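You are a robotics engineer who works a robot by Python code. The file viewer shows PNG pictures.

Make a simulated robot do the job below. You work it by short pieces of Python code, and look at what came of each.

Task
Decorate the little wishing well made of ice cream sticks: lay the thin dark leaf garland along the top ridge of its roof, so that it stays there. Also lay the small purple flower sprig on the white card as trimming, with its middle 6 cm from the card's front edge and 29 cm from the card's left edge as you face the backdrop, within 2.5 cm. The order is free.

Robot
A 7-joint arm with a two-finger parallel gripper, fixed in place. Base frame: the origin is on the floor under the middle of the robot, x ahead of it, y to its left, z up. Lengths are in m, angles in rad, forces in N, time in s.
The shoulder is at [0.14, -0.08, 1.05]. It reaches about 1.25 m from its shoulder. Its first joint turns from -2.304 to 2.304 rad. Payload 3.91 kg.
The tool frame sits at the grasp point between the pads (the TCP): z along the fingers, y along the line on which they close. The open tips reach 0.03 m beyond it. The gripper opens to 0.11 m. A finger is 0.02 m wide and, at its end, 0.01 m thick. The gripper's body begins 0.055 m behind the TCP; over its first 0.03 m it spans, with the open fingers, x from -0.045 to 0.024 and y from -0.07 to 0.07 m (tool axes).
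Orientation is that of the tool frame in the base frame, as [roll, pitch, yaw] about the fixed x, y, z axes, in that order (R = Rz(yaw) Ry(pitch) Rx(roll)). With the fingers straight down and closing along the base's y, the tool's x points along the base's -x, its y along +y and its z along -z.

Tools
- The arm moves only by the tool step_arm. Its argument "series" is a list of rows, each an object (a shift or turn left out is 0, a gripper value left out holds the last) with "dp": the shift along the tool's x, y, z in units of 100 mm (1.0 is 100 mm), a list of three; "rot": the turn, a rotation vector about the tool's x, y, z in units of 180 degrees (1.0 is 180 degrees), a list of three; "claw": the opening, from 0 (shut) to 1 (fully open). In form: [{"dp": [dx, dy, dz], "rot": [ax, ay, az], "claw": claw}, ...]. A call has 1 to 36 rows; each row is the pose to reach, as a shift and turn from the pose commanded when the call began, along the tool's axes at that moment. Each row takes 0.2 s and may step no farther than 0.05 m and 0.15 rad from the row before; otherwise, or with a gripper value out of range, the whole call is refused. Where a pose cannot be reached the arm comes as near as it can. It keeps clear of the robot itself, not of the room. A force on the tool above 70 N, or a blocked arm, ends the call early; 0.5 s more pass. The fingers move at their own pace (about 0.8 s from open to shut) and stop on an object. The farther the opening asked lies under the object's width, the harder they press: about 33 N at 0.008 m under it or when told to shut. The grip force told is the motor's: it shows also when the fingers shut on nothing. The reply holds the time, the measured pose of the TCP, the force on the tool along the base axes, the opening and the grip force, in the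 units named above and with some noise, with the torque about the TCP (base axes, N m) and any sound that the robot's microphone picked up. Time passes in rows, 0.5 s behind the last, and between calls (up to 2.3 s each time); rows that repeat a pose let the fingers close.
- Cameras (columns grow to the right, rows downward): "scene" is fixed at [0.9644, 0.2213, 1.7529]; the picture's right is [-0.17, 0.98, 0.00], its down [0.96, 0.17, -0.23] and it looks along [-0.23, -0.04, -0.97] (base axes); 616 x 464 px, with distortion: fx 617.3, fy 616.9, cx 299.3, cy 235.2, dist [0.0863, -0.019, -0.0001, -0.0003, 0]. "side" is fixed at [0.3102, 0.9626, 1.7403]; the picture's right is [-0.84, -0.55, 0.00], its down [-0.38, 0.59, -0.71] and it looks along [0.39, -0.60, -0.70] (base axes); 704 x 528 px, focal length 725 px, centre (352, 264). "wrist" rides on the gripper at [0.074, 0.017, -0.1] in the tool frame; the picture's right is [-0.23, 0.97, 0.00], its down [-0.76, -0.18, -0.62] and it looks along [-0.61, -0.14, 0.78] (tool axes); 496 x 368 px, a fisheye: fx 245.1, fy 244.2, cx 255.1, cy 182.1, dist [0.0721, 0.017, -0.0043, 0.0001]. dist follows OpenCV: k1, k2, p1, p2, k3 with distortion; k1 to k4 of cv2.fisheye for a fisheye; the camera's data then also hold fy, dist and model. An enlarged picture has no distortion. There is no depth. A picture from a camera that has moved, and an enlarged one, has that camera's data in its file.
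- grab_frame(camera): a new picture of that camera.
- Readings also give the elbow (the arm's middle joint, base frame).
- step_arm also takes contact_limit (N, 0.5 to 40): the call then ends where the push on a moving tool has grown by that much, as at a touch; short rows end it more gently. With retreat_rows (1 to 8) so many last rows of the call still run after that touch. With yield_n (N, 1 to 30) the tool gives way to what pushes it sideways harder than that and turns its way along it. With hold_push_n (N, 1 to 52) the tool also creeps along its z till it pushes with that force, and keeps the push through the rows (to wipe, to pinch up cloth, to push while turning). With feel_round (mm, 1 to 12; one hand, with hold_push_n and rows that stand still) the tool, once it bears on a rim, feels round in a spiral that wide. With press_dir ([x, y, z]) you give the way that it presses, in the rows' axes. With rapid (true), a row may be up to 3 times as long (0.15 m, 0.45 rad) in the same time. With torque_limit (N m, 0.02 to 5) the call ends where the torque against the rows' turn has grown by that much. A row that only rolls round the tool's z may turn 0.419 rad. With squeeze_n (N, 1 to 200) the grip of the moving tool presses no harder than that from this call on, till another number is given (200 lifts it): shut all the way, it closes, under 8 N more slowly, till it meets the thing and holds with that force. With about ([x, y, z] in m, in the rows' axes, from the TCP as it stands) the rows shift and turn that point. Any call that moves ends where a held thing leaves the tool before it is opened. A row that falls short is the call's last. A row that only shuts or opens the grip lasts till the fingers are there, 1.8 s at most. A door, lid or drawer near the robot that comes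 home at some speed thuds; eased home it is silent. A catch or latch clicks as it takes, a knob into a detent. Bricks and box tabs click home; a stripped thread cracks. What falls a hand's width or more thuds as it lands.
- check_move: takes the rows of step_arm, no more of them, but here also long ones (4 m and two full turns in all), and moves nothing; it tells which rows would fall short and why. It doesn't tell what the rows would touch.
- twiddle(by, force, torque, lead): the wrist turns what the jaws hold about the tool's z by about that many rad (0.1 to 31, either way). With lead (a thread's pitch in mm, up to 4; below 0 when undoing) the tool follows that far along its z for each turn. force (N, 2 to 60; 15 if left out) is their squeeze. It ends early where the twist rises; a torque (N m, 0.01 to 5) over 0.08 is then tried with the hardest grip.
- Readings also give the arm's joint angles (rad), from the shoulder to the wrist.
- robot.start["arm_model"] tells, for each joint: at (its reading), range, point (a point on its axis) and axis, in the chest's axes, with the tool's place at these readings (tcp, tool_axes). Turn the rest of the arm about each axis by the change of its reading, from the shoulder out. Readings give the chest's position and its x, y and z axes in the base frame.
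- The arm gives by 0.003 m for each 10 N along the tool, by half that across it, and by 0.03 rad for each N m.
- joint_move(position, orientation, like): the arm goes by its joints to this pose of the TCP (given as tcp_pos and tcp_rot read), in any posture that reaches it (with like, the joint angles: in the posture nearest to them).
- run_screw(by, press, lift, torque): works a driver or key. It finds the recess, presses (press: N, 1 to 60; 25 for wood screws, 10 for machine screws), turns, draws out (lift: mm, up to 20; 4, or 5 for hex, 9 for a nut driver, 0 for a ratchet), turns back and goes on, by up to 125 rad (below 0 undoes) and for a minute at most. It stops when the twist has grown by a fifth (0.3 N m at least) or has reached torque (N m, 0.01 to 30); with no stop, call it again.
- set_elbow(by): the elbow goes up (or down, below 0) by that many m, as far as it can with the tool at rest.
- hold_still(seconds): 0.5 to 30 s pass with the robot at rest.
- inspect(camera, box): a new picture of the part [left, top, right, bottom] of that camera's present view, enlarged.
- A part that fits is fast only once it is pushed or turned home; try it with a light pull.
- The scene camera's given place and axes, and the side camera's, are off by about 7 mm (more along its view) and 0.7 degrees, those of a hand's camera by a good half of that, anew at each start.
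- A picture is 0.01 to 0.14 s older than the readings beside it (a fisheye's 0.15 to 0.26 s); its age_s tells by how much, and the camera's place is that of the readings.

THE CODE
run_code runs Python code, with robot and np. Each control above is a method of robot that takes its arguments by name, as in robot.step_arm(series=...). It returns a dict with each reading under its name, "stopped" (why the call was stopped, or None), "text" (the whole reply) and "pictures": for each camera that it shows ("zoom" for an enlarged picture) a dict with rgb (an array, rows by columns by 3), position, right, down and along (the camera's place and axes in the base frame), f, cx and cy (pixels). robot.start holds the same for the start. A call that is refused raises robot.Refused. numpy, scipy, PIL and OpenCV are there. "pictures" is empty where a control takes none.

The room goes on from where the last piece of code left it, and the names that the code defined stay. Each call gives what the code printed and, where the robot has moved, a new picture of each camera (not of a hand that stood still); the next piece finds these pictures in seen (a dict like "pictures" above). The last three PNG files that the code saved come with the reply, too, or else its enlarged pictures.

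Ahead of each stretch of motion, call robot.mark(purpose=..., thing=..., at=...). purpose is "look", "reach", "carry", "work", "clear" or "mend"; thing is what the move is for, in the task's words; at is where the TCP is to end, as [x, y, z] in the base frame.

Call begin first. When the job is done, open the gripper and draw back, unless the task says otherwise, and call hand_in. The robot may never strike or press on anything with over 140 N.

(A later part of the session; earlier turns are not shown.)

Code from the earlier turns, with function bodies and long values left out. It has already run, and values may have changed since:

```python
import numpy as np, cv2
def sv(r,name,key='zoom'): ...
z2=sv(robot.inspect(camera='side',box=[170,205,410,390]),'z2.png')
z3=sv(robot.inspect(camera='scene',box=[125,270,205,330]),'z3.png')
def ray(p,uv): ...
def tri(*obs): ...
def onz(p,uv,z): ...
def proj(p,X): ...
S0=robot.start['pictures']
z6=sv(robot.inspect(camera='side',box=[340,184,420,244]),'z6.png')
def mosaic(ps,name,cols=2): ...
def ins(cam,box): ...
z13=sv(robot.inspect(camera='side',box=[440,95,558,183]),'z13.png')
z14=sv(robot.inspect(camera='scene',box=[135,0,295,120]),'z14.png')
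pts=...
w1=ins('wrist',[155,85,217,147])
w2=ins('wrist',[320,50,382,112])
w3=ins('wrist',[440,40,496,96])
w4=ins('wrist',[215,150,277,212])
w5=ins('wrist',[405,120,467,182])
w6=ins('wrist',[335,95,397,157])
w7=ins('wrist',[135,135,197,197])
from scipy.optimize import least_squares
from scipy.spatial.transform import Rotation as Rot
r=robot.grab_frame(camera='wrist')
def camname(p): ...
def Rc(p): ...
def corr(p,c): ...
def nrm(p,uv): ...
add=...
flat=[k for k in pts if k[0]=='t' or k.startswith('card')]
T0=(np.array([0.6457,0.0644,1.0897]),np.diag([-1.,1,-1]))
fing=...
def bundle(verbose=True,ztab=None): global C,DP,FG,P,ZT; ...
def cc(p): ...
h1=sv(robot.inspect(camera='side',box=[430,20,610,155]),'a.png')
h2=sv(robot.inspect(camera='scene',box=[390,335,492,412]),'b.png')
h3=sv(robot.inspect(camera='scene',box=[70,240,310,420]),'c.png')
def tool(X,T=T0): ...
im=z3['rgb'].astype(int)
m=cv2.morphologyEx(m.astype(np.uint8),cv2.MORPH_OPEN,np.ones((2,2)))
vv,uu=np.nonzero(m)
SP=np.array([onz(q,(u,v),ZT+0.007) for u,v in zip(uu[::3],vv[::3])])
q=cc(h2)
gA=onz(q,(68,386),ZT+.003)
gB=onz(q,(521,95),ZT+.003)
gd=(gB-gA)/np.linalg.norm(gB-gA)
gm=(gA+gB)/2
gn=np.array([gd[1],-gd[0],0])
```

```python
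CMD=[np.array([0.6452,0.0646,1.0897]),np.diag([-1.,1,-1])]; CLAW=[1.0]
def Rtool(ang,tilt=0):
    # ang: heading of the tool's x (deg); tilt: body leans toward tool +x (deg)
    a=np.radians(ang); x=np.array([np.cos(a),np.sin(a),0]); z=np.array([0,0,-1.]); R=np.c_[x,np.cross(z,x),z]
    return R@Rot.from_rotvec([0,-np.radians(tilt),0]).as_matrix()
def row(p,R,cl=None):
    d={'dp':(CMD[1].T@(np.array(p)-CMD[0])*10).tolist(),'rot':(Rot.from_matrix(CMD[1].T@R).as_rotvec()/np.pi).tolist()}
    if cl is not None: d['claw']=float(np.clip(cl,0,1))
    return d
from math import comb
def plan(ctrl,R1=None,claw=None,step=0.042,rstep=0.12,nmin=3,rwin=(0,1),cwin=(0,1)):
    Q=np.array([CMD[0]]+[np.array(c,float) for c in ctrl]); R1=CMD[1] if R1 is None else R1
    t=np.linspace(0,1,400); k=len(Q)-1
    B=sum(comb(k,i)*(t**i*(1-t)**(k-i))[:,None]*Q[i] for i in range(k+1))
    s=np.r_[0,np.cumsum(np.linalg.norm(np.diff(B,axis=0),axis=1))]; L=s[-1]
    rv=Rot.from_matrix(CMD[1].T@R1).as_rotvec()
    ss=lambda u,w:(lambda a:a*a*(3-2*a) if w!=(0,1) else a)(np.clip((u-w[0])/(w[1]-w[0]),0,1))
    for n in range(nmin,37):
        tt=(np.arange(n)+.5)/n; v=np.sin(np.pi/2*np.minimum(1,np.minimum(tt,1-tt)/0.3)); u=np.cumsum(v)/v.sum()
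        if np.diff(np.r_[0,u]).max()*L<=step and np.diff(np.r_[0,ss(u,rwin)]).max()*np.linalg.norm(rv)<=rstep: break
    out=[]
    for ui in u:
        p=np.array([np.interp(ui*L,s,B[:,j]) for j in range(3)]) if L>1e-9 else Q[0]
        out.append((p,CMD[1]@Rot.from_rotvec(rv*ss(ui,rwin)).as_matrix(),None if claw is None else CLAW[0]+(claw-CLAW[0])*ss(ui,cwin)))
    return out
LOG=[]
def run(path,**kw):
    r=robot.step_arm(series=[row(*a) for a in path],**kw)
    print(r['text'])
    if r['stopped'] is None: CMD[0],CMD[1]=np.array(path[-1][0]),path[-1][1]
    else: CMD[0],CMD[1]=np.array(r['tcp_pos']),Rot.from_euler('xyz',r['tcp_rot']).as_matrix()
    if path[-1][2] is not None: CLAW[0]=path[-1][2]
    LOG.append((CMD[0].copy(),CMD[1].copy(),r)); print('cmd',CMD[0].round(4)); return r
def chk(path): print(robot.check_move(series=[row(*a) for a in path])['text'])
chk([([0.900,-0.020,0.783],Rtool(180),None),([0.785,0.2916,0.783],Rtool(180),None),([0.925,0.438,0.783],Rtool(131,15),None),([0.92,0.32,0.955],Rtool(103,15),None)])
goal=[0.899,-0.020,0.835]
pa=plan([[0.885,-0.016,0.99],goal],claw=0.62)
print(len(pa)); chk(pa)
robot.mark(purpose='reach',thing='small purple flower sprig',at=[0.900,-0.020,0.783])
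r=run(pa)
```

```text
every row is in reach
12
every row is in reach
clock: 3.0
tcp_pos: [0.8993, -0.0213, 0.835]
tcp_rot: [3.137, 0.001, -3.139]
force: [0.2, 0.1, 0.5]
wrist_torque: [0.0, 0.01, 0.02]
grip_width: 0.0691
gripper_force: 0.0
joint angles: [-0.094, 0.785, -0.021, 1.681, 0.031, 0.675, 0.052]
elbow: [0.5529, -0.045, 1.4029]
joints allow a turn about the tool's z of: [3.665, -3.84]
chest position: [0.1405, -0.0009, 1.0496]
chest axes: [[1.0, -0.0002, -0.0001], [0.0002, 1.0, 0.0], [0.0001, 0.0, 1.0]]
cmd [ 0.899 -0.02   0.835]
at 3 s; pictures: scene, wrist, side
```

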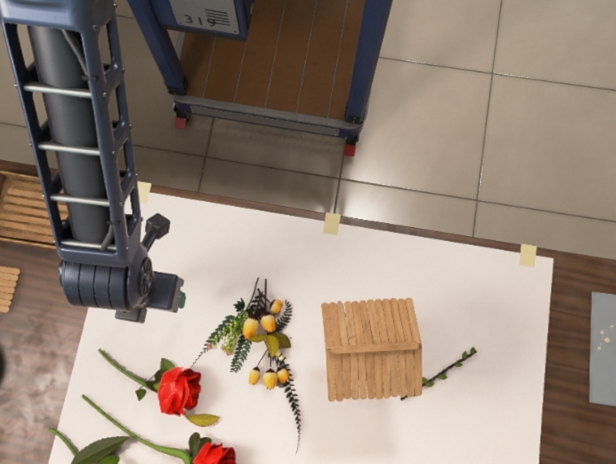

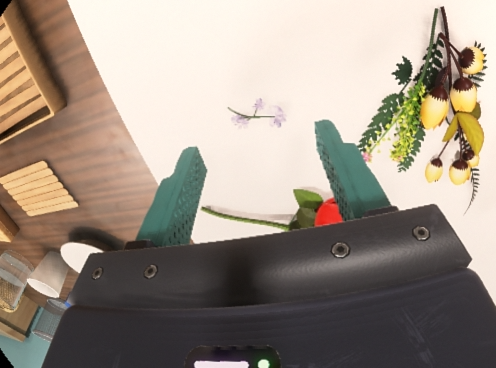

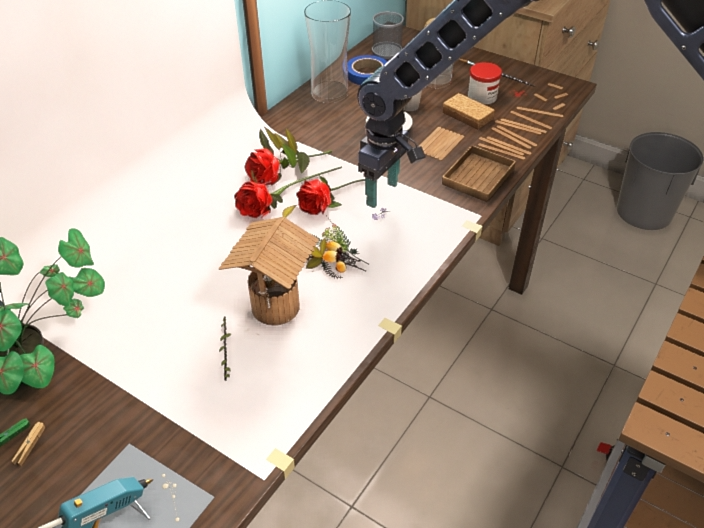

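```python
w8=sv(robot.inspect(camera='wrist',box=[215,72,299,156]),'a.png')
s8=sv(robot.inspect(camera='side',box=[335,160,425,228]),'b.png')
w9=sv(robot.inspect(camera='wrist',box=[400,0,480,80]),'c.png')
print(proj(cc(w8),P['sprigEnd']),proj(cc(w8),P['sprigFork']))
```

```text
a.png (496, 496, 3) {'position': array([ 0.8254, -0.0034,  0.9349]), 'right': array([0.2249, 0.9744, 0.0039]), 'down': array([ 0.7616, -0.1783,  0.623 ]), 'along': array([ 0.6077, -0.1372, -0.7822]), 'f': 1330.4, 'cx': 236.6, 'cy': 638.4, 'age_s': 0.219}
b.png (528, 704, 3) {'position': array([0.3102, 0.9626, 1.7403]), 'right': array([-0.8357, -0.5492,  0.    ]), 'down': array([-0.3848,  0.5856, -0.7134]), 'along': array([ 0.3918, -0.5962, -0.7007]), 'f': 5632.0, 'cx': 134.6, 'cy': 807.5, 'age_s': 0.102}
c.png (496, 496, 3) {'position': array([ 0.8254, -0.0034,  0.9349]), 'right': array([0.2249, 0.9744, 0.0039]), 'down': array([ 0.7616, -0.1783,  0.623 ]), 'along': array([ 0.6077, -0.1372, -0.7822]), 'f': 659.5, 'cx': -451.1, 'cy': 792.0, 'age_s': 0.219}
[ 70.2578511  215.93086729] [222.20868793 272.20453696]
at 3 s; pictures: a.png, b.png, c.png
```

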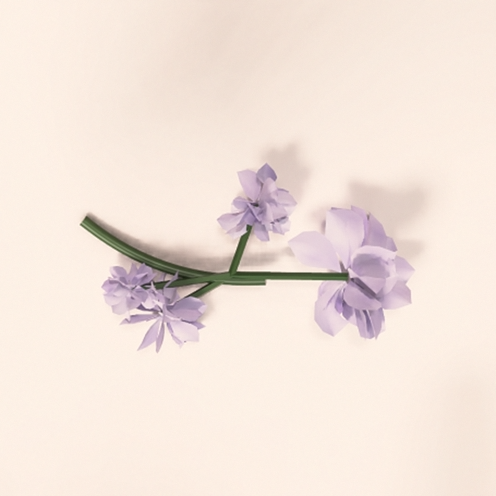

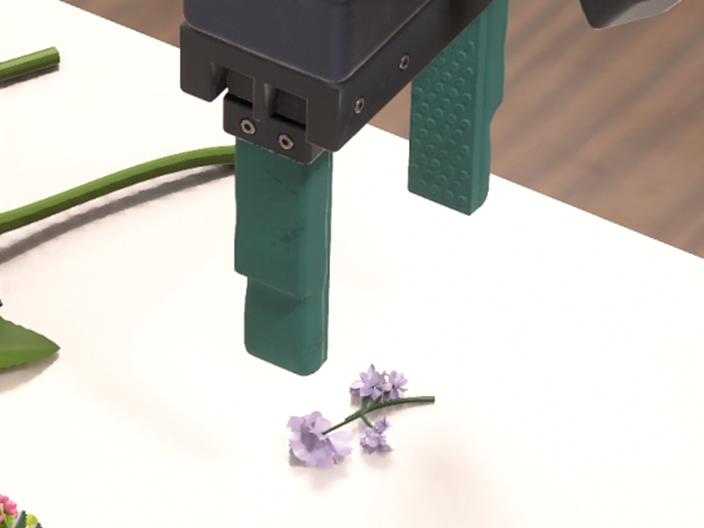

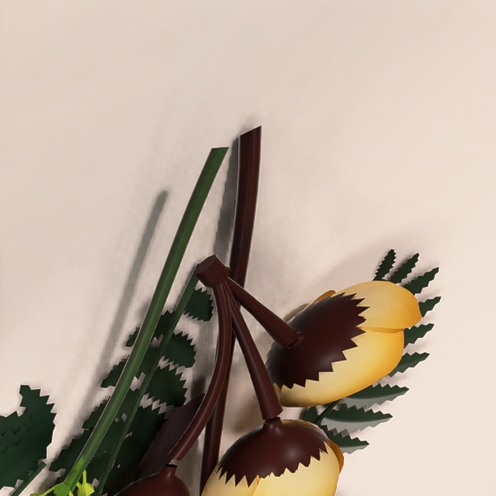

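```python
MR=T0[1].T@Rc(S0['wrist']); MP=T0[1].T@(S0['wrist']['position']-T0[0])
def Tof(p):
    R=Rc(p)@MR.T; return (np.array(p['position'])-R@MP,R)
T1=Tof(w8); print(T1[0],Rot.from_matrix(T1[1]).as_euler('xyz'))
pts['sprigEnd'].append((w8,(84,221))); pts['sprigFork'].append((w8,(232,275)))
pts['stemG']=[(h3,(482,97)),(w9,(219,148)),(z2,(577,168.5))]
pts['stemB']=[(h3,(501,100.5)),(w9,(251,130)),(z2,(569,188))]
fing+=[(s8,(408,191),T1,-1,-1,.069),(s8,(470,215),T1,1,-1,.069)]
bundle()
for uv in [(84,221),(102,287),(138,350),(414,270),(411,300),(266,163),(370,338)]: print(uv,onz(cc(w8),uv,ZT+0.005).round(4))
```

```text
[ 0.89917499 -0.01937843  0.83481104] [ 3.13678386e+00  1.22435968e-03 -3.13833808e+00]
 res sprigEnd wrist 1 [-0.6  0.  -0.1]
 fing wrist [-0.3  0.1  0.2]
 fing wrist [-0.4  0.1  0.2]
 fing wrist [ 0.5 -0.5  0.1]
 fing wrist [ 0.4 -0.4  0.1]
 fing side [ 0.1 -0.4 -0.1]
 fing side [ 0.1 -0.2 -0.1]
 fing scene [ 1.  -0.1  0.2]
 fing scene [-0.8 -0.1 -0.1]
 fing side [-0.2 -0.4 -0. ]
 fing side [-0.1 -0.   0. ]
cost 19.464856408964167 ZT 0.7497678167199089 0.002470744718963835 finger [0.00964597 0.02824375]
scene [-5.1  6.6  8.1] [-1.16 -0.19  0.27]
side [ 1.2 -2.3  0.4] [-0.28 -0.57 -0.32]
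wrist [-0.4 -0.5  2. ] [-0.24 -0.1  -0.31]
cardL [0.724  0.5853 0.7498] [1.4 1.4 2.5]
tLa [0.744  0.5333 0.7498] [1.3 1.2 2.5]
tLb [0.7439 0.5574 0.7498] [1.4 1.3 2.5]
tLc [0.7086 0.5572 0.75  ] [1.3 1.3 2.5]
tLd [0.7086 0.5331 0.7496] [1.3 1.2 2.5]
cardR [ 0.7266 -0.1353  0.7498] [0.6 0.9 2.5]
tRa [ 0.7463 -0.1071  0.7497] [0.6 0.8 2.5]
tRb [ 0.7461 -0.083   0.7499] [0.5 0.8 2.5]
tRc [ 0.7109 -0.0832  0.7498] [0.5 0.8 2.5]
tRd [ 0.7111 -0.1073  0.7497] [0.5 0.9 2.5]
tMa [0.7453 0.2133 0.7497] [0.7 0.6 2.5]
tMb [0.7451 0.2373 0.7497] [0.8 0.7 2.5]
tMc [0.7097 0.2371 0.7498] [0.8 0.7 2.5]
tMd [0.7098 0.2131 0.7497] [0.7 0.6 2.5]
gA [0.9851 0.3738 0.7527] [1.4 1.  2.8]
gB [0.8918 0.4803 0.7511] [1.4 1.1 2.6]
ridgeR [0.9376 0.2502 0.9229] [1.1 0.9 2.6]
ridgeL [0.9112 0.361  0.9219] [1.2 1.  2.6]
sprigEnd [ 0.891  -0.0418  0.7505] [0.8 0.9 2.7]
sprigFork [ 0.9023 -0.0228  0.7534] [0.8 0.8 2.7]
eaveFR [0.8735 0.2326 0.8866] [1.  0.8 2.6]
eaveFL [0.8468 0.3457 0.8852] [1.1 0.9 2.5]
eaveBL [0.9745 0.376  0.8838] [1.4 1.  2.6]
eaveBR [1.002  0.2632 0.8845] [1.3 0.9 2.6]
stemG [0.838  0.1232 0.76  ] [0.8 0.7 2.5]
stemB [0.837  0.1346 0.7515] [0.8 0.7 2.5]
(84, 221) [ 0.8894 -0.0401  0.7548]
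(102, 287) [ 0.8992 -0.0404  0.7548]
(138, 350) [ 0.9097 -0.038   0.7548]
(414, 270) [0.9064 0.0031 0.7548]
(411, 300) [0.9108 0.0021 0.7548]
(266, 163) [ 0.8872 -0.014   0.7548]
(370, 338) [ 0.9153 -0.0046  0.7548]
at 3 s; pictures: none, as the robot has not moved
```

```python
goal=[0.9015,-0.020,0.780]
robot.mark(purpose='reach',thing='small purple flower sprig',at=goal)
r=run(plan([[0.9015,-0.020,0.815],goal],step=0.005),contact_limit=3)
w10=sv(robot.inspect(camera='wrist',box=[180,80,350,220]),'a.png')
s9=sv(robot.inspect(camera='side',box=[335,180,425,248]),'b.png')
print(Tof(w10)[0],proj(cc(w10),P['sprigEnd']),proj(cc(w10),P['sprigFork']))
```

```text
clock: 6.5
tcp_pos: [0.9025, -0.0209, 0.7795]
tcp_rot: [3.139, 0.003, -3.139]
force: [0.1, -1.4, 2.1]
wrist_torque: [-0.13, -0.01, 0.05]
grip_width: 0.0692
gripper_force: 1.1
joint angles: [-0.093, 0.864, -0.021, 1.662, 0.031, 0.614, 0.052]
elbow: [0.5782, -0.0414, 1.3664]
joints allow a turn about the tool's z of: [3.665, -3.84]
chest position: [0.1404, -0.0009, 1.0496]
chest axes: [[1.0, -0.0002, 0.0], [0.0002, 1.0, 0.0], [0.0, 0.0, 1.0]]
cmd [ 0.9015 -0.02    0.78  ]
a.png (496, 496, 3) {'position': array([ 0.8296, -0.0051,  0.8814]), 'right': array([0.2263, 0.974 , 0.0022]), 'down': array([ 0.7607, -0.1781,  0.6241]), 'along': array([ 0.6084, -0.1396, -0.7813]), 'f': 659.5, 'cx': 217.1, 'cy': 344.8, 'age_s': 0.236}
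b.png (528, 704, 3) {'position': array([0.3102, 0.9626, 1.7403]), 'right': array([-0.8357, -0.5492,  0.    ]), 'down': array([-0.3848,  0.5856, -0.7134]), 'along': array([ 0.3918, -0.5962, -0.7007]), 'f': 5632.0, 'cx': 134.6, 'cy': 652.2, 'age_s': 0.119}
[ 0.90345751 -0.02138158  0.78142081] [118.68862007 212.16125925] [215.93594784 246.82655781]
at 6 s; pictures: scene, wrist, side, a.png, b.png
```

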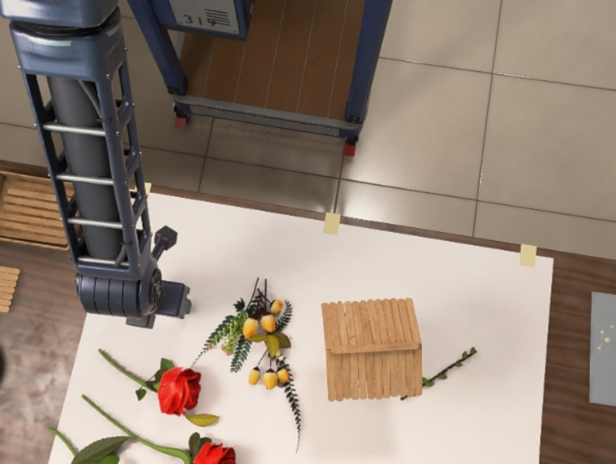

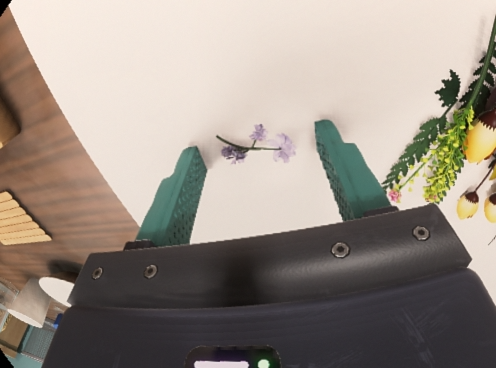

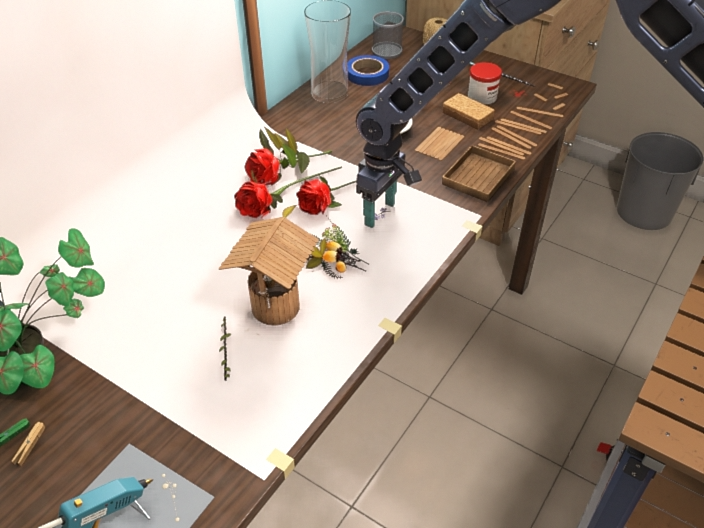

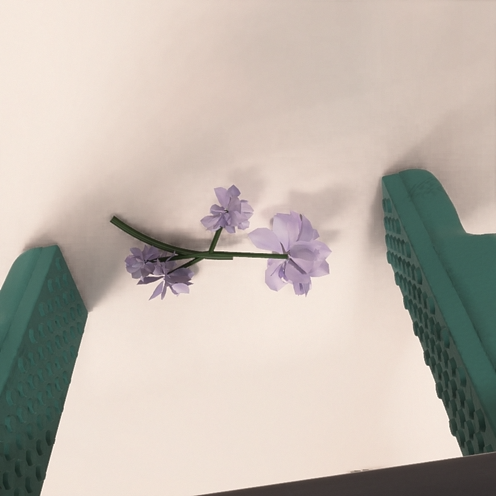

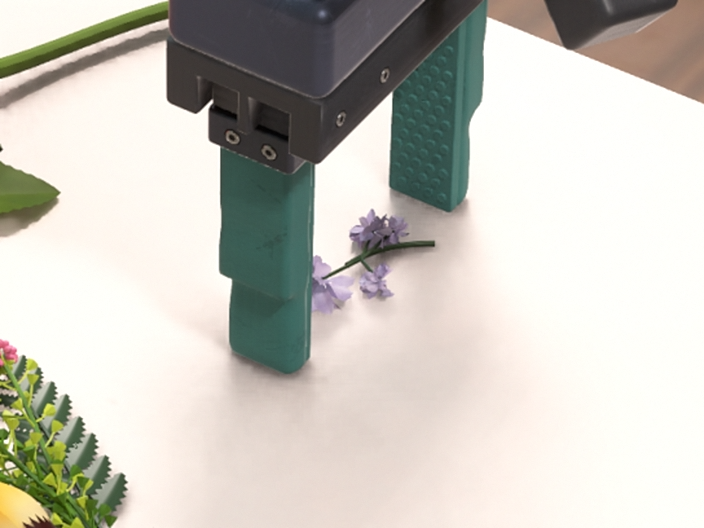

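```python
g=np.array([0.9012,-0.020,0.7816]); R=CMD[1]
robot.mark(purpose='reach',thing='small purple flower sprig',at=g.tolist())
r=run([(g,R,CLAW[0]),(g,R,0.0)],squeeze_n=5)
w11=sv(robot.inspect(camera='wrist',box=[180,80,350,220]),'a.png')
s10=sv(robot.inspect(camera='side',box=[335,180,425,248]),'b.png')
```

```text
clock: 9.3
tcp_pos: [0.9002, -0.0208, 0.7826]
tcp_rot: [3.141, 0.002, -3.14]
force: [0.1, -0.2, 0.0]
wrist_torque: [-0.02, -0.02, -0.01]
grip_width: 0.038
gripper_force: 1.3
joint angles: [-0.094, 0.86, -0.023, 1.665, 0.03, 0.614, 0.052]
elbow: [0.5773, -0.0383, 1.3679]
joints allow a turn about the tool's z of: [3.665, -3.84]
chest position: [0.1405, -0.0009, 1.0496]
chest axes: [[1.0, -0.0002, -0.0001], [0.0002, 1.0, 0.0], [0.0001, 0.0, 1.0]]
cmd [ 0.9012 -0.02    0.7816]
a.png (496, 496, 3) {'position': array([ 0.8278, -0.0042,  0.8825]), 'right': array([ 2.258e-01,  9.742e-01, -1.000e-04]), 'down': array([ 0.7614, -0.1764,  0.6239]), 'along': array([ 0.6077, -0.1408, -0.7815]), 'f': 659.5, 'cx': 217.1, 'cy': 344.8, 'age_s': 0.226}
b.png (528, 704, 3) {'position': array([0.3102, 0.9626, 1.7403]), 'right': array([-0.8357, -0.5492,  0.    ]), 'down': array([-0.3848,  0.5856, -0.7134]), 'along': array([ 0.3918, -0.5962, -0.7007]), 'f': 5632.0, 'cx': 134.6, 'cy': 652.2, 'age_s': 0.109}
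at 9 s; pictures: scene, wrist, side, a.png, b.png
```

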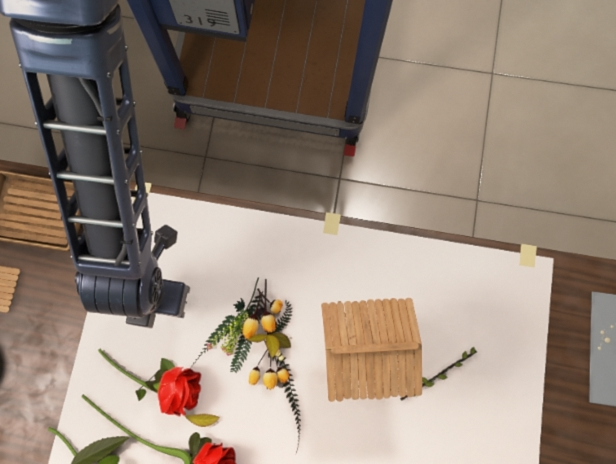

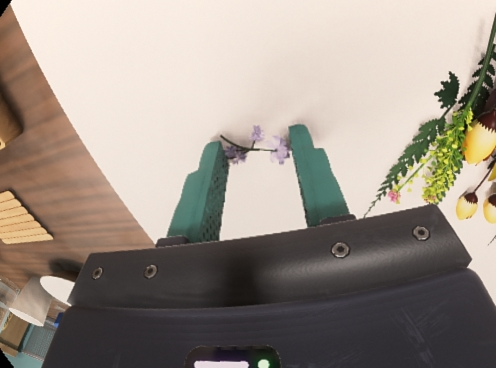

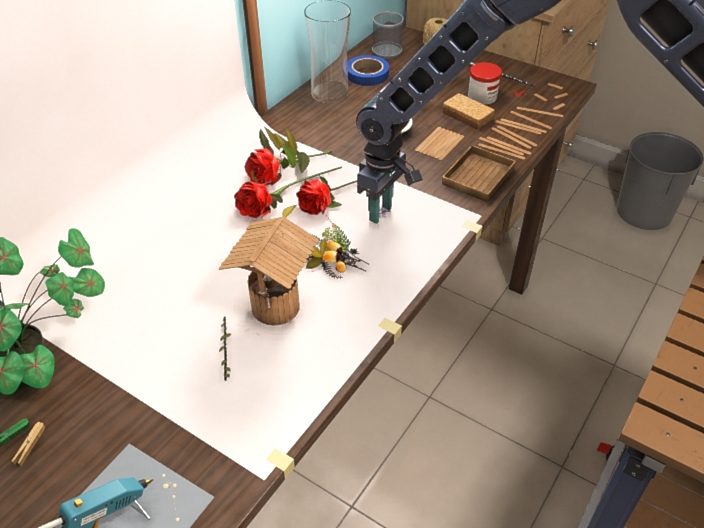

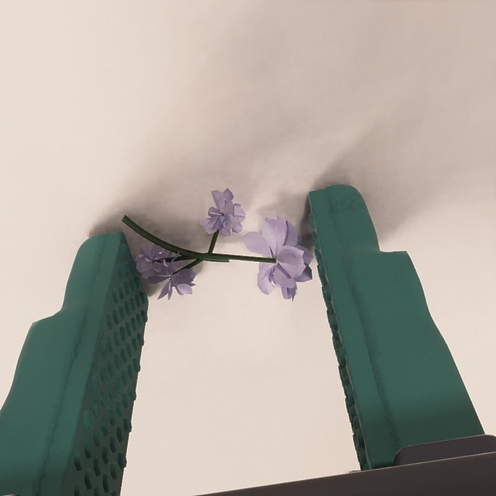

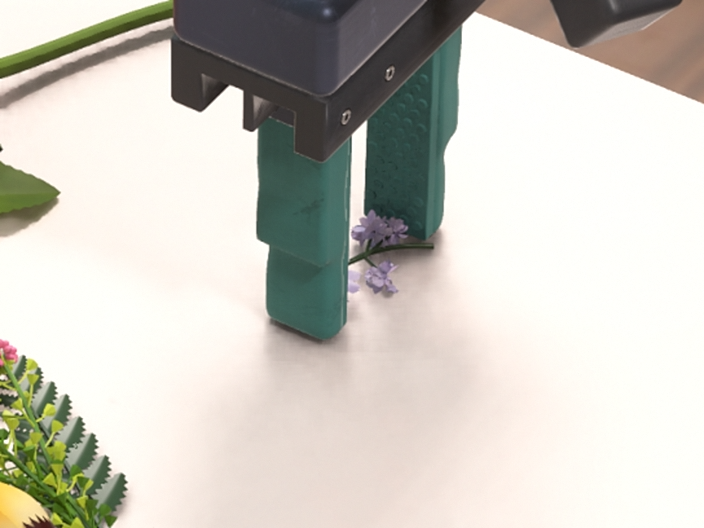

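```python
r=robot.inspect(camera='wrist',box=[180,80,350,220]); print({k:v for k,v in r.items() if k!='pictures'})
w12=sv(r,'a.png')
s11=sv(robot.inspect(camera='side',box=[335,180,425,248]),'b.png')
```

```text
{'stopped': None, 'text': '2.69 times; it has an f, cx and cy of its own', '2.69 times; it has an f, cx and cy of its own': ''}
a.png (496, 496, 3) {'position': array([ 0.8278, -0.0042,  0.8825]), 'right': array([ 2.258e-01,  9.742e-01, -1.000e-04]), 'down': array([ 0.7614, -0.1764,  0.6239]), 'along': array([ 0.6077, -0.1408, -0.7815]), 'f': 659.5, 'cx': 217.1, 'cy': 344.8, 'age_s': 0.226}
b.png (528, 704, 3) {'position': array([0.3102, 0.9626, 1.7403]), 'right': array([-0.8357, -0.5492,  0.    ]), 'down': array([-0.3848,  0.5856, -0.7134]), 'along': array([ 0.3918, -0.5962, -0.7007]), 'f': 5632.0, 'cx': 134.6, 'cy': 652.2, 'age_s': 0.109}
at 9 s; pictures: a.png, b.png
```

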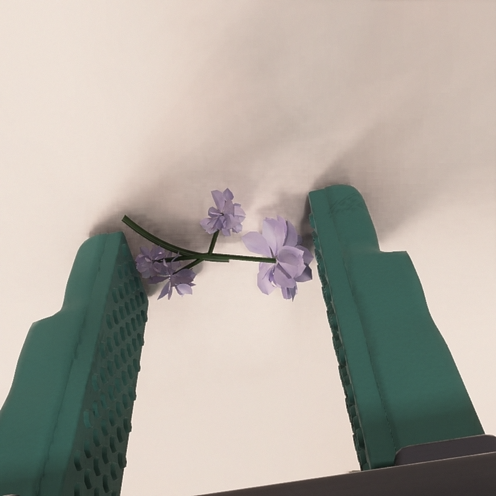

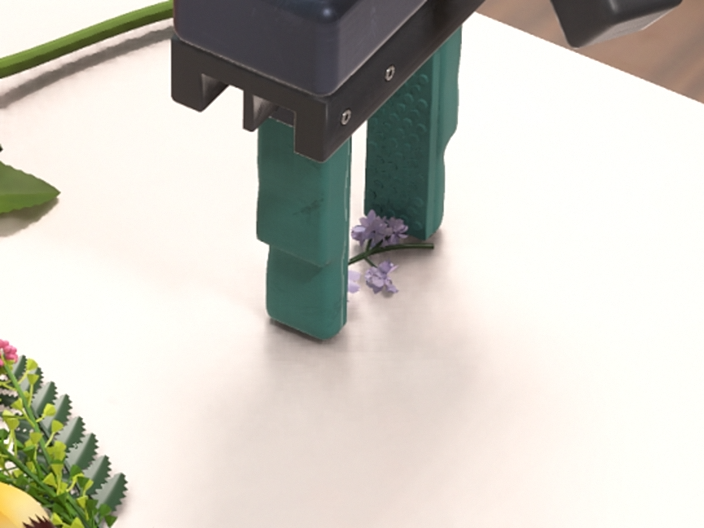

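```python
robot.mark(purpose='carry',thing='small purple flower sprig',at=[0.785,0.293,0.782])
r=run(plan([[0.9012,-0.020,0.80],[0.897,-0.018,0.812]],step=0.008),squeeze_n=4)
w12=sv(robot.inspect(camera='wrist',box=[180,80,350,220]),'a.png')
s11=sv(robot.inspect(camera='side',box=[335,170,425,238]),'b.png')
```

```text
clock: 11.0
tcp_pos: [0.8974, -0.0196, 0.8107]
tcp_rot: [3.141, 0.002, -3.14]
force: [0.0, -0.1, 0.3]
wrist_torque: [0.03, 0.0, -0.02]
grip_width: 0.0307
gripper_force: 3.4
joint angles: [-0.098, 0.815, -0.023, 1.681, 0.03, 0.644, 0.058]
elbow: [0.5625, -0.042, 1.3878]
joints allow a turn about the tool's z of: [3.665, -3.84]
chest position: [0.1405, -0.0009, 1.0496]
chest axes: [[1.0, -0.0002, -0.0001], [0.0002, 1.0, 0.0], [0.0001, 0.0, 1.0]]
cmd [ 0.897 -0.018  0.812]
a.png (496, 496, 3) {'position': array([ 0.8242, -0.0026,  0.9114]), 'right': array([2.259e-01, 9.741e-01, 1.000e-04]), 'down': array([ 0.7619, -0.1767,  0.6232]), 'along': array([ 0.6071, -0.1407, -0.7821]), 'f': 659.5, 'cx': 217.1, 'cy': 344.8, 'age_s': 0.217}
b.png (528, 704, 3) {'position': array([0.3102, 0.9626, 1.7403]), 'right': array([-0.8357, -0.5492,  0.    ]), 'down': array([-0.3848,  0.5856, -0.7134]), 'along': array([ 0.3918, -0.5962, -0.7007]), 'f': 5632.0, 'cx': 134.6, 'cy': 729.9, 'age_s': 0.1}
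at 11 s; pictures: scene, wrist, side, a.png, b.png
```

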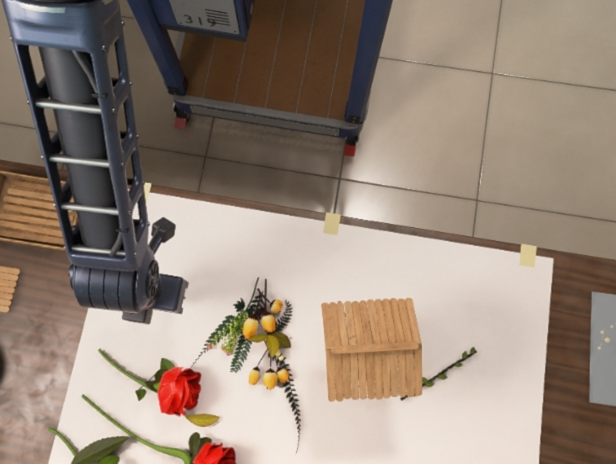

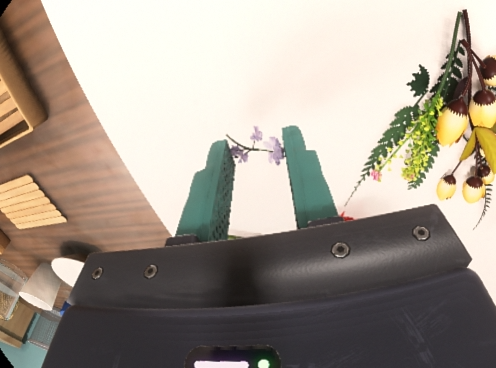

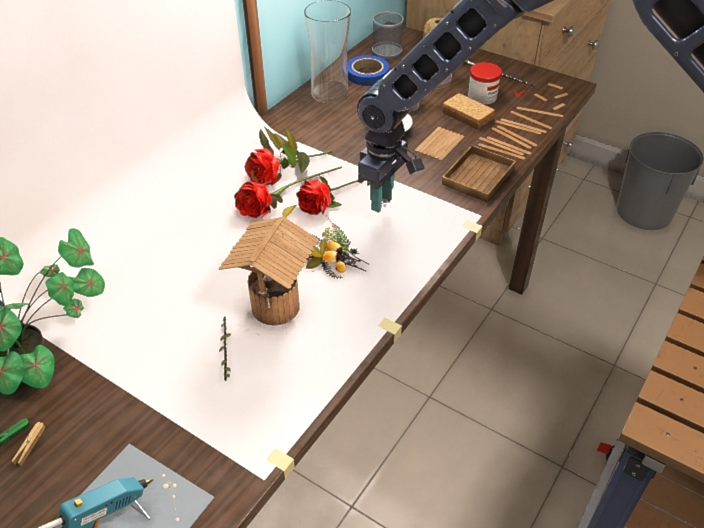

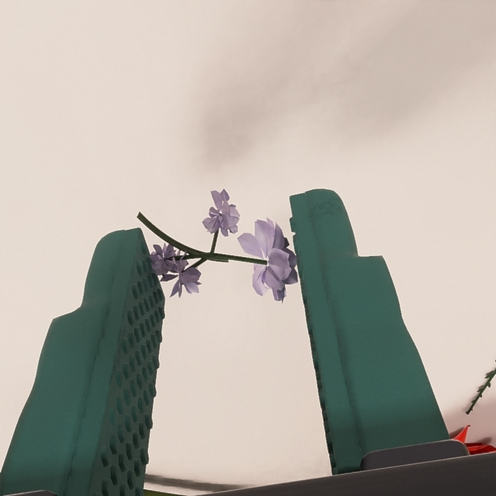

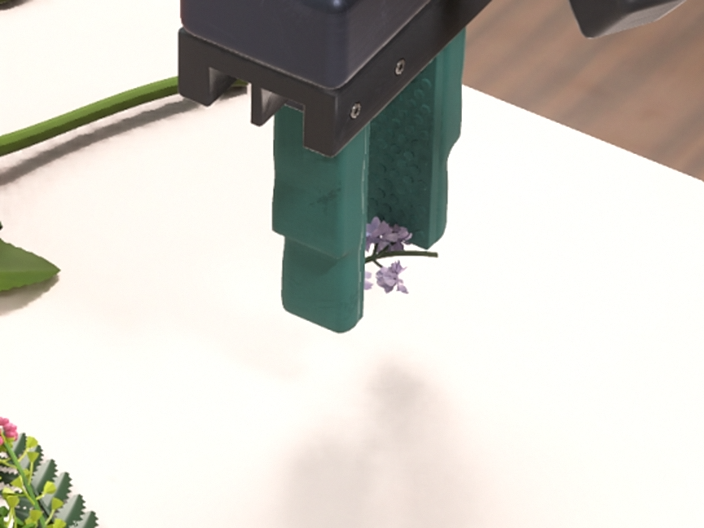

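```python
bundle(verbose=False,ztab=0.752)
print(ZT,FG); 
for k in ('cardL','cardR','gA','gB','ridgeL','ridgeR'): print(k,P[k].round(4))
def target():
    e=P['cardR']-P['cardL']; e[2]=0; e/=np.linalg.norm(e); n=np.array([-e[1],e[0],0])
    return P['cardL']+0.29*e+0.06*n,e,n
TG,ce,cn=target(); print('target',TG)
def roofpts():
    rd=P['ridgeL']-P['ridgeR']; rd/=np.linalg.norm(rd); out=[]
    a0,a1=P['ridgeR']-rd*.008,P['ridgeL']+rd*.005
    for b0,b1 in ((P['eaveFR']-rd*.005,P['eaveFL']+rd*.005),(P['eaveBR']-rd*.005,P['eaveBL']+rd*.005)):
        for u in np.linspace(0,1,25):
            for v in np.linspace(0,1,16): out.append((a0+(a1-a0)*u)*(1-v)+(b0+(b1-b0)*u)*v)
    return np.array(out)
BOX={'body':([-.025,-.07,-.105],[.025,.07,-.045]),'front':([-.046,-.024,-.105],[0,.024,-.055]),'ring':([-.042,-.042,-.16],[.042,.042,-.10]),
'cam':([.03,-.005,-.14],[.10,.04,-.085]),'wrist':([-.06,-.06,-.26],[.06,.06,-.16]),'fingers':([-.011,-.035,-.05],[.011,.035,.029])}
def clear(path,pts_=None):
    X=roofpts() if pts_ is None else pts_; best={}
    for p,R,_ in path:
        L=(X-p)@R
        for k,(lo,hi) in BOX.items():
            d=np.linalg.norm(np.maximum(0,np.maximum(np.array(lo)-L,L-np.array(hi))),axis=1).min(); best[k]=min(best.get(k,9),round(float(d),4))
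    return best
pa=plan([[0.86,-0.012,0.875],[0.76,0.13,0.88],[0.775,TG[1],0.87],[TG[0],TG[1],0.797]],Rtool(185),step=0.035)
print(len(pa),clear(pa)); print(np.array([a[0] for a in pa]).round(3)); chk(pa)
print(clear([(np.array([TG[0],TG[1],0.782]),Rtool(185),0)]))
```

```text
0.7518411262195576 [0.0096428  0.02651471]
cardL [0.7238 0.585  0.7518]
cardR [ 0.7266 -0.1351  0.7518]
gA [0.9848 0.3737 0.7547]
gB [0.8916 0.4801 0.7532]
ridgeL [0.9109 0.3609 0.9238]
ridgeR [0.9373 0.2502 0.9248]
target [0.78491947 0.2952728  0.75182972]
15 {'body': 0.0401, 'front': 0.0227, 'ring': 0.0259, 'cam': 0.0956, 'wrist': 0.0635, 'fingers': 0.063}
[[ 0.894 -0.017  0.817]
 [ 0.884 -0.012  0.829]
 [ 0.868  0.003  0.843]
 [ 0.85   0.026  0.854]
 [ 0.833  0.054  0.861]
 [ 0.819  0.084  0.865]
 [ 0.806  0.114  0.867]
 [ 0.796  0.146  0.866]
 [ 0.788  0.179  0.864]
 [ 0.783  0.211  0.859]
 [ 0.78   0.243  0.85 ]
 [ 0.779  0.271  0.836]
 [ 0.782  0.289  0.818]
 [ 0.784  0.295  0.803]
 [ 0.785  0.295  0.797]]
every row is in reach
{'body': 0.0401, 'front': 0.0227, 'ring': 0.024, 'cam': 0.0956, 'wrist': 0.0504, 'fingers': 0.0784}
at 11 s; pictures: scene, wrist, side
```

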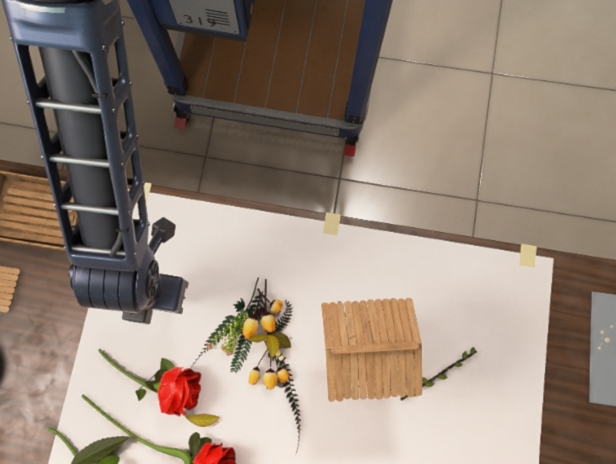

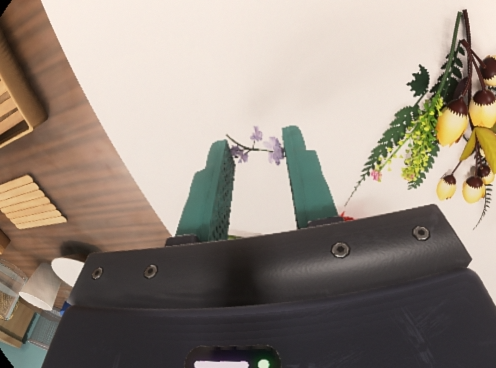

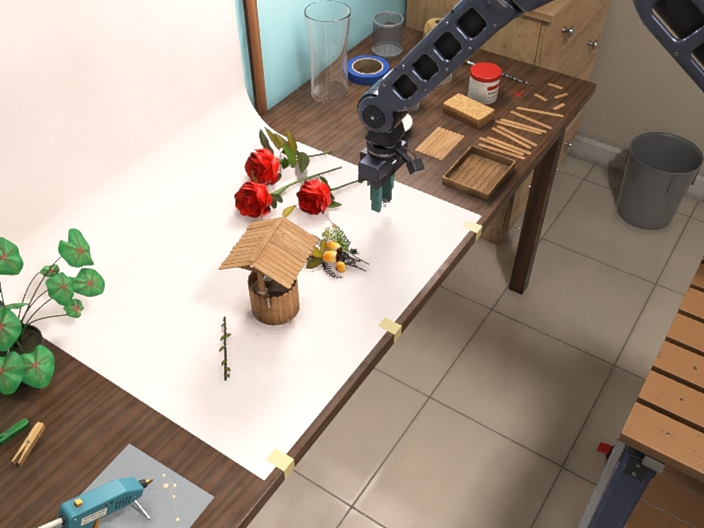

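```python
robot.mark(purpose='carry',thing='small purple flower sprig',at=[float(TG[0]),float(TG[1]),0.7818])
r=run(pa)
if r['stopped'] is None and r['grip_width']>0.01:
    r=run(plan([[TG[0],TG[1],0.7818]],step=0.005),contact_limit=2.5)
w13=sv(robot.inspect(camera='wrist',box=[180,80,350,220]),'a.png')
s12=sv(robot.inspect(camera='side',box=[285,295,375,363]),'b.png')
```

```text
clock: 14.6
tcp_pos: [0.7841, 0.295, 0.7974]
tcp_rot: [3.14, 0.001, -3.055]
force: [0.5, 0.5, 0.6]
wrist_torque: [0.02, 0.0, -0.01]
grip_width: 0.0307
gripper_force: 4.2
joint angles: [-0.538, 0.815, -0.014, 1.721, 0.023, 0.604, 0.422]
elbow: [0.5041, 0.1342, 1.3867]
joints allow a turn about the tool's z of: [3.316, -4.189]
chest position: [0.1405, -0.0008, 1.0496]
chest axes: [[1.0, -0.0002, -0.0001], [0.0002, 1.0, 0.0], [0.0001, 0.0, 1.0]]
cmd [0.7849 0.2953 0.797 ]
clock: 16.0
tcp_pos: [0.7842, 0.2955, 0.7824]
tcp_rot: [3.138, 0.002, -3.056]
force: [0.4, 0.5, 0.7]
wrist_torque: [-0.02, 0.02, 0.01]
grip_width: 0.0308
gripper_force: 3.5
joint angles: [-0.538, 0.838, -0.014, 1.717, 0.023, 0.583, 0.422]
elbow: [0.511, 0.142, 1.377]
joints allow a turn about the tool's z of: [3.316, -4.189]
chest position: [0.1405, -0.0008, 1.0496]
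chest axes: [[1.0, -0.0002, -0.0001], [0.0002, 1.0, 0.0], [0.0001, 0.0, 1.0]]
cmd [0.7849 0.2953 0.7818]
a.png (496, 496, 3) {'position': array([0.7092, 0.305 , 0.8835]), 'right': array([0.1414, 0.99  , 0.0019]), 'down': array([ 0.7726, -0.1115,  0.625 ]), 'along': array([ 0.6189, -0.0869, -0.7806]), 'f': 659.5, 'cx': 217.1, 'cy': 344.8, 'age_s': 0.208}
b.png (528, 704, 3) {'position': array([0.3102, 0.9626, 1.7403]), 'right': array([-0.8357, -0.5492,  0.    ]), 'down': array([-0.3848,  0.5856, -0.7134]), 'along': array([ 0.3918, -0.5962, -0.7007]), 'f': 5632.0, 'cx': 522.8, 'cy': -240.7, 'age_s': 0.124}
at 16 s; pictures: scene, wrist, side, a.png, b.png
```

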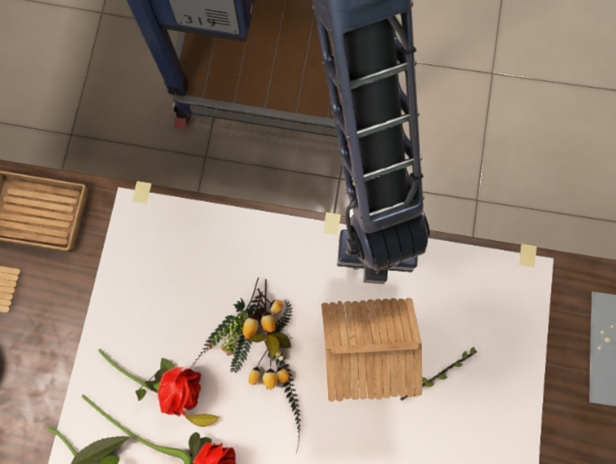

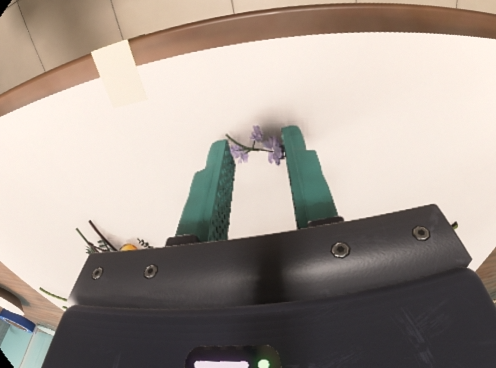

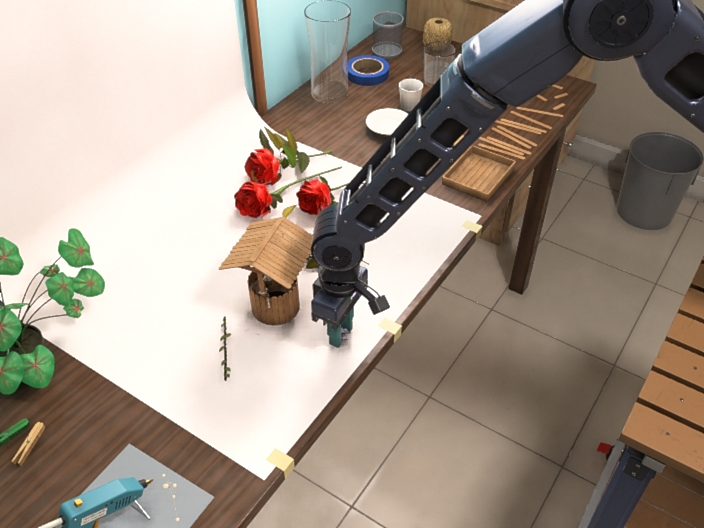

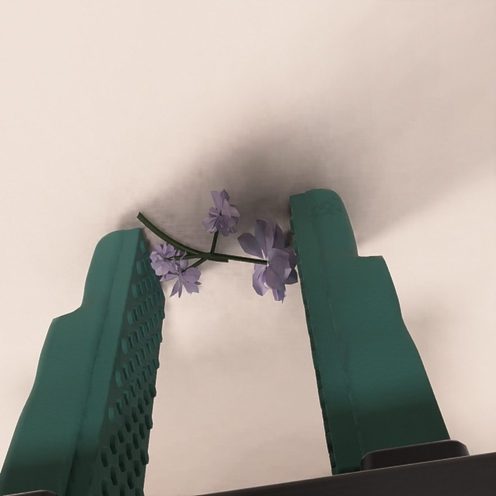

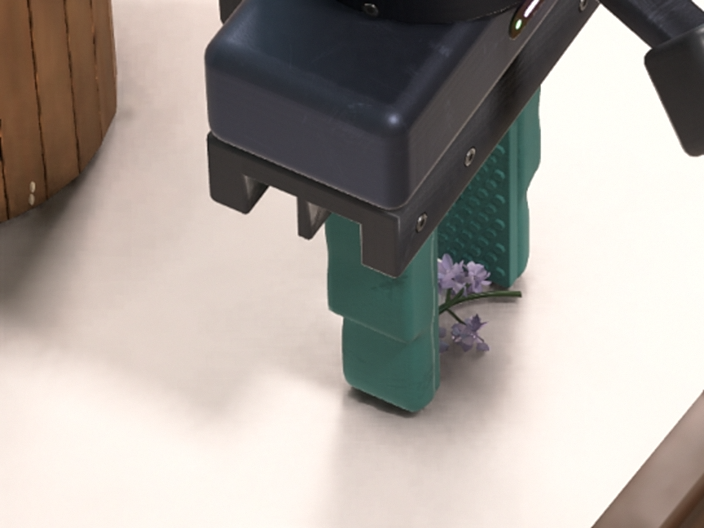

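```python
w14=sv(robot.inspect(camera='wrist',box=[75,28,165,118]),'a.png')
gA,gB=P['gA'].copy(),P['gB'].copy(); gA[2]=gB[2]=ZT+.003
gd=(gB-gA)/np.linalg.norm(gB-gA); gm=(gA+gB)/2; gang=np.degrees(np.arctan2(gd[1],gd[0])); print(gm,gang)
for s in (0,0.01,0.018):
  for t in (0,8,12,16,20):
    R=Rtool(gang,t); p=gm+gd*s-R[:,2]*0.027
    print(s,t,clear([(p,R,0)]),clear([(p+[0,0,h],R,0) for h in np.linspace(0,.03,4)])['body'])
```

```text
a.png (496, 496, 3) {'position': array([0.7092, 0.305 , 0.8835]), 'right': array([0.1414, 0.99  , 0.0019]), 'down': array([ 0.7726, -0.1115,  0.625 ]), 'along': array([ 0.6189, -0.0869, -0.7806]), 'f': 853.9, 'cx': 827.2, 'cy': 721.5, 'age_s': 0.208}
[0.93817152 0.42691175 0.75484113] 131.20794530610775
0 0 {'body': 0.0249, 'front': 0.0086, 'ring': 0.0, 'cam': 0.0772, 'wrist': 0.0182, 'fingers': 0.0713} 0.002
0 8 {'body': 0.0265, 'front': 0.0207, 'ring': 0.0158, 'cam': 0.0964, 'wrist': 0.0236, 'fingers': 0.0783} 0.0139
0 12 {'body': 0.0303, 'front': 0.0287, 'ring': 0.0256, 'cam': 0.106, 'wrist': 0.0276, 'fingers': 0.0825} 0.0212
0 16 {'body': 0.0361, 'front': 0.0372, 'ring': 0.0354, 'cam': 0.1153, 'wrist': 0.0347, 'fingers': 0.087} 0.028
0 20 {'body': 0.043, 'front': 0.046, 'ring': 0.0451, 'cam': 0.1243, 'wrist': 0.0443, 'fingers': 0.0918} 0.0345
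0.01 0 {'body': 0.0269, 'front': 0.0163, 'ring': 0.0055, 'cam': 0.086, 'wrist': 0.0182, 'fingers': 0.0782} 0.007
0.01 8 {'body': 0.0307, 'front': 0.0296, 'ring': 0.0248, 'cam': 0.1055, 'wrist': 0.025, 'fingers': 0.0859} 0.0224
0.01 12 {'body': 0.0363, 'front': 0.0378, 'ring': 0.0347, 'cam': 0.1151, 'wrist': 0.0318, 'fingers': 0.0903} 0.0294
0.01 16 {'body': 0.0431, 'front': 0.0464, 'ring': 0.0445, 'cam': 0.1245, 'wrist': 0.0415, 'fingers': 0.0948} 0.036
0.01 20 {'body': 0.0505, 'front': 0.0551, 'ring': 0.0528, 'cam': 0.133, 'wrist': 0.0525, 'fingers': 0.0996} 0.0421
0.018 0 {'body': 0.028, 'front': 0.0227, 'ring': 0.0122, 'cam': 0.0931, 'wrist': 0.0182, 'fingers': 0.0842} 0.0141
0.018 8 {'body': 0.0354, 'front': 0.0369, 'ring': 0.032, 'cam': 0.1128, 'wrist': 0.0274, 'fingers': 0.0922} 0.0291
0.018 12 {'body': 0.042, 'front': 0.0451, 'ring': 0.042, 'cam': 0.1225, 'wrist': 0.0368, 'fingers': 0.0965} 0.036
0.018 16 {'body': 0.0492, 'front': 0.0537, 'ring': 0.0509, 'cam': 0.1312, 'wrist': 0.0478, 'fingers': 0.1005} 0.0423
0.018 20 {'body': 0.0566, 'front': 0.0623, 'ring': 0.059, 'cam': 0.1391, 'wrist': 0.0592, 'fingers': 0.1032} 0.0482
at 16 s; pictures: a.png
```

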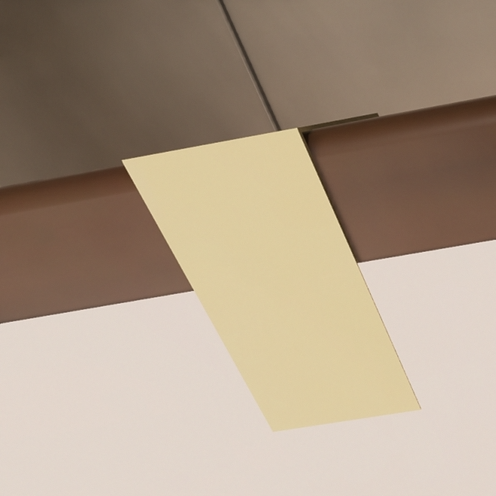

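```python
for k,uv in {'tMd':(121.5,160.5),'tMc':(297,128),'tMb':(421,409),'tMa':(273,431.5)}.items(): pts[k].append((w14,uv))
TILT=8; SG=0.016
RG=Rtool(gang,TILT); pg=gm+gd*SG-RG[:,2]*0.027; hov=pg-RG[:,2]*0.045
up=np.array([0.783,0.2955,0.81])
sav=[CMD[0].copy(),CMD[1].copy(),CLAW[0]]
CMD[0]=up; CLAW[0]=0.56
ctrl=[[0.775,0.30,0.85],[0.765,0.44,0.875],[0.88,0.485,0.875],hov]
pb=plan(ctrl,RG,claw=0.36,step=0.035,cwin=(0.3,0.95)); cl=clear(pb); print(len(pb),cl)
CMD[0],CMD[1],CLAW[0]=sav
assert min(cl.values())>0.02
robot.mark(purpose='clear',thing='small purple flower sprig',at=up.tolist())
p0=[(CMD[0].copy(),CMD[1],c) for c in (0.42,0.56)]
r=run(p0+[(a,b,0.56) for a,b,_ in plan([up],step=0.015)])
if r['stopped'] is None and r['grip_width']>0.055:
    robot.mark(purpose='reach',thing='thin dark leaf garland',at=pg.tolist())
    r=run(pb)
```

```text
11 {'body': 0.031, 'front': 0.0227, 'ring': 0.0331, 'cam': 0.0988, 'wrist': 0.0711, 'fingers': 0.0477}
clock: 18.2
tcp_pos: [0.7841, 0.2948, 0.8111]
tcp_rot: [3.139, 0.003, -3.056]
force: [0.4, 0.4, 1.0]
wrist_torque: [-0.01, -0.02, 0.01]
grip_width: 0.062
gripper_force: 0.1
joint angles: [-0.539, 0.796, -0.016, 1.726, 0.021, 0.616, 0.426]
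elbow: [0.4968, 0.1344, 1.3956]
joints allow a turn about the tool's z of: [3.316, -4.189]
chest position: [0.1405, -0.0008, 1.0496]
chest axes: [[1.0, -0.0002, -0.0001], [0.0002, 1.0, 0.0], [0.0001, 0.0, 1.0]]
cmd [0.783  0.2955 0.81  ]
clock: 21.0
tcp_pos: [0.9221, 0.4452, 0.8269]
tcp_rot: [-3.14, 0.137, 2.288]
force: [0.3, 0.0, 0.3]
wrist_torque: [0.0, 0.01, 0.01]
grip_width: 0.0409
gripper_force: 0.0
joint angles: [-0.78, 1.101, -0.328, 1.073, 0.187, 0.986, 1.379]
elbow: [0.5051, 0.2617, 1.2591]
joints allow a turn about the tool's z of: [1.92, -4.887]
chest position: [0.1405, -0.0008, 1.0496]
chest axes: [[1.0, -0.0002, -0.0001], [0.0002, 1.0, 0.0], [0.0001, 0.0, 1.0]]
cmd [0.921  0.4465 0.8261]
at 21 s; pictures: scene, wrist, side
```

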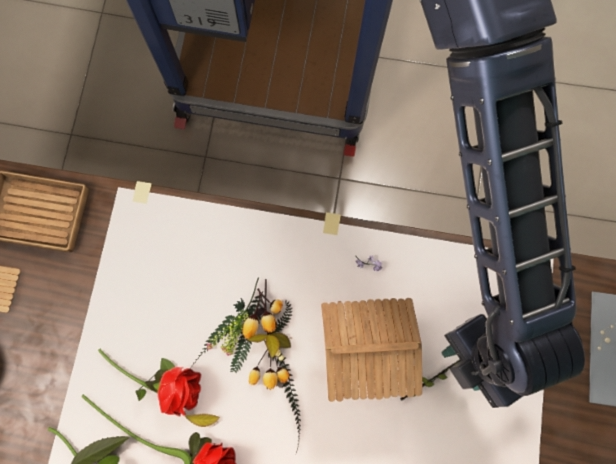

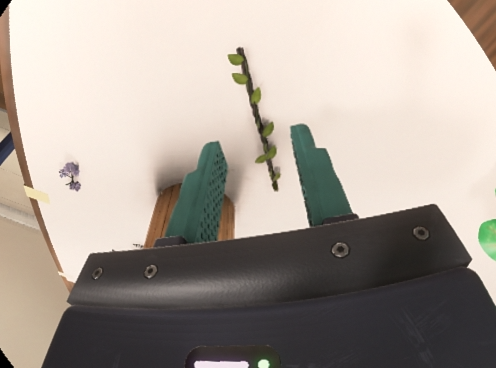

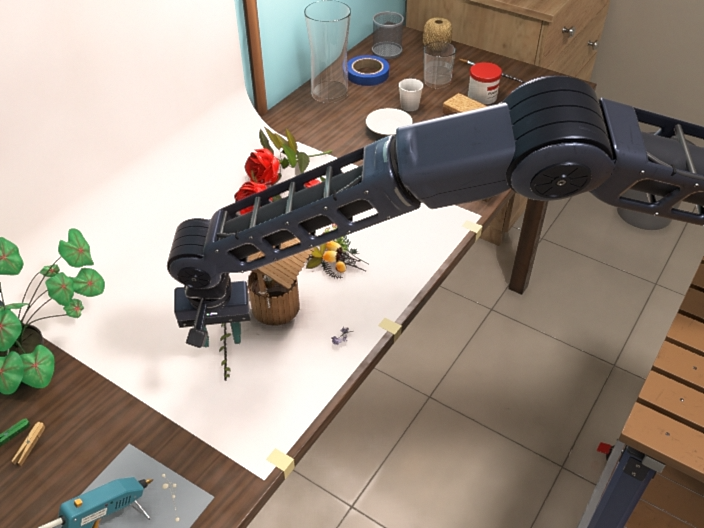

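```python
w15=sv(robot.inspect(camera='wrist',box=[175,38,335,198]),'a.png')
w16=ins('wrist',[205,40,285,120]); w17=ins('wrist',[225,115,305,195]); mosaic([w16,w17],'b.png')
c1=ins('scene',[318,224,420,301]); s13=ins('side',[300,303,390,371]); mosaic([c1,s13],'c.png')
for w in (w15,w16,w17): print(proj(cc(w),gA),proj(cc(w),gB))
print(proj(cc(c1),TG+[0,0,.005]),proj(cc(s13),TG+[0,0,.005]), Tof(w15)[0])
```

```text
a.png (496, 496, 3) {'position': array([0.8783, 0.5205, 0.9159]), 'right': array([0.8817, 0.4708, 0.0287]), 'down': array([ 0.3079, -0.6206,  0.7211]), 'along': array([ 0.3574, -0.627 , -0.6922]), 'f': 670.5, 'cx': 248.1, 'cy': 449.6, 'age_s': 0.215}
[306.33782426 467.15108491] [196.61308395  28.91277563]
[418.53792472 861.28395517] [208.57992052  22.71609416]
[313.76264145 455.33385846] [  72.85915121 -506.82962415]
[308.58305451 240.86693493] [319.63847732 252.25797202] [0.92262411 0.44428377 0.82678031]
at 21 s; pictures: a.png, b.png, c.png
```

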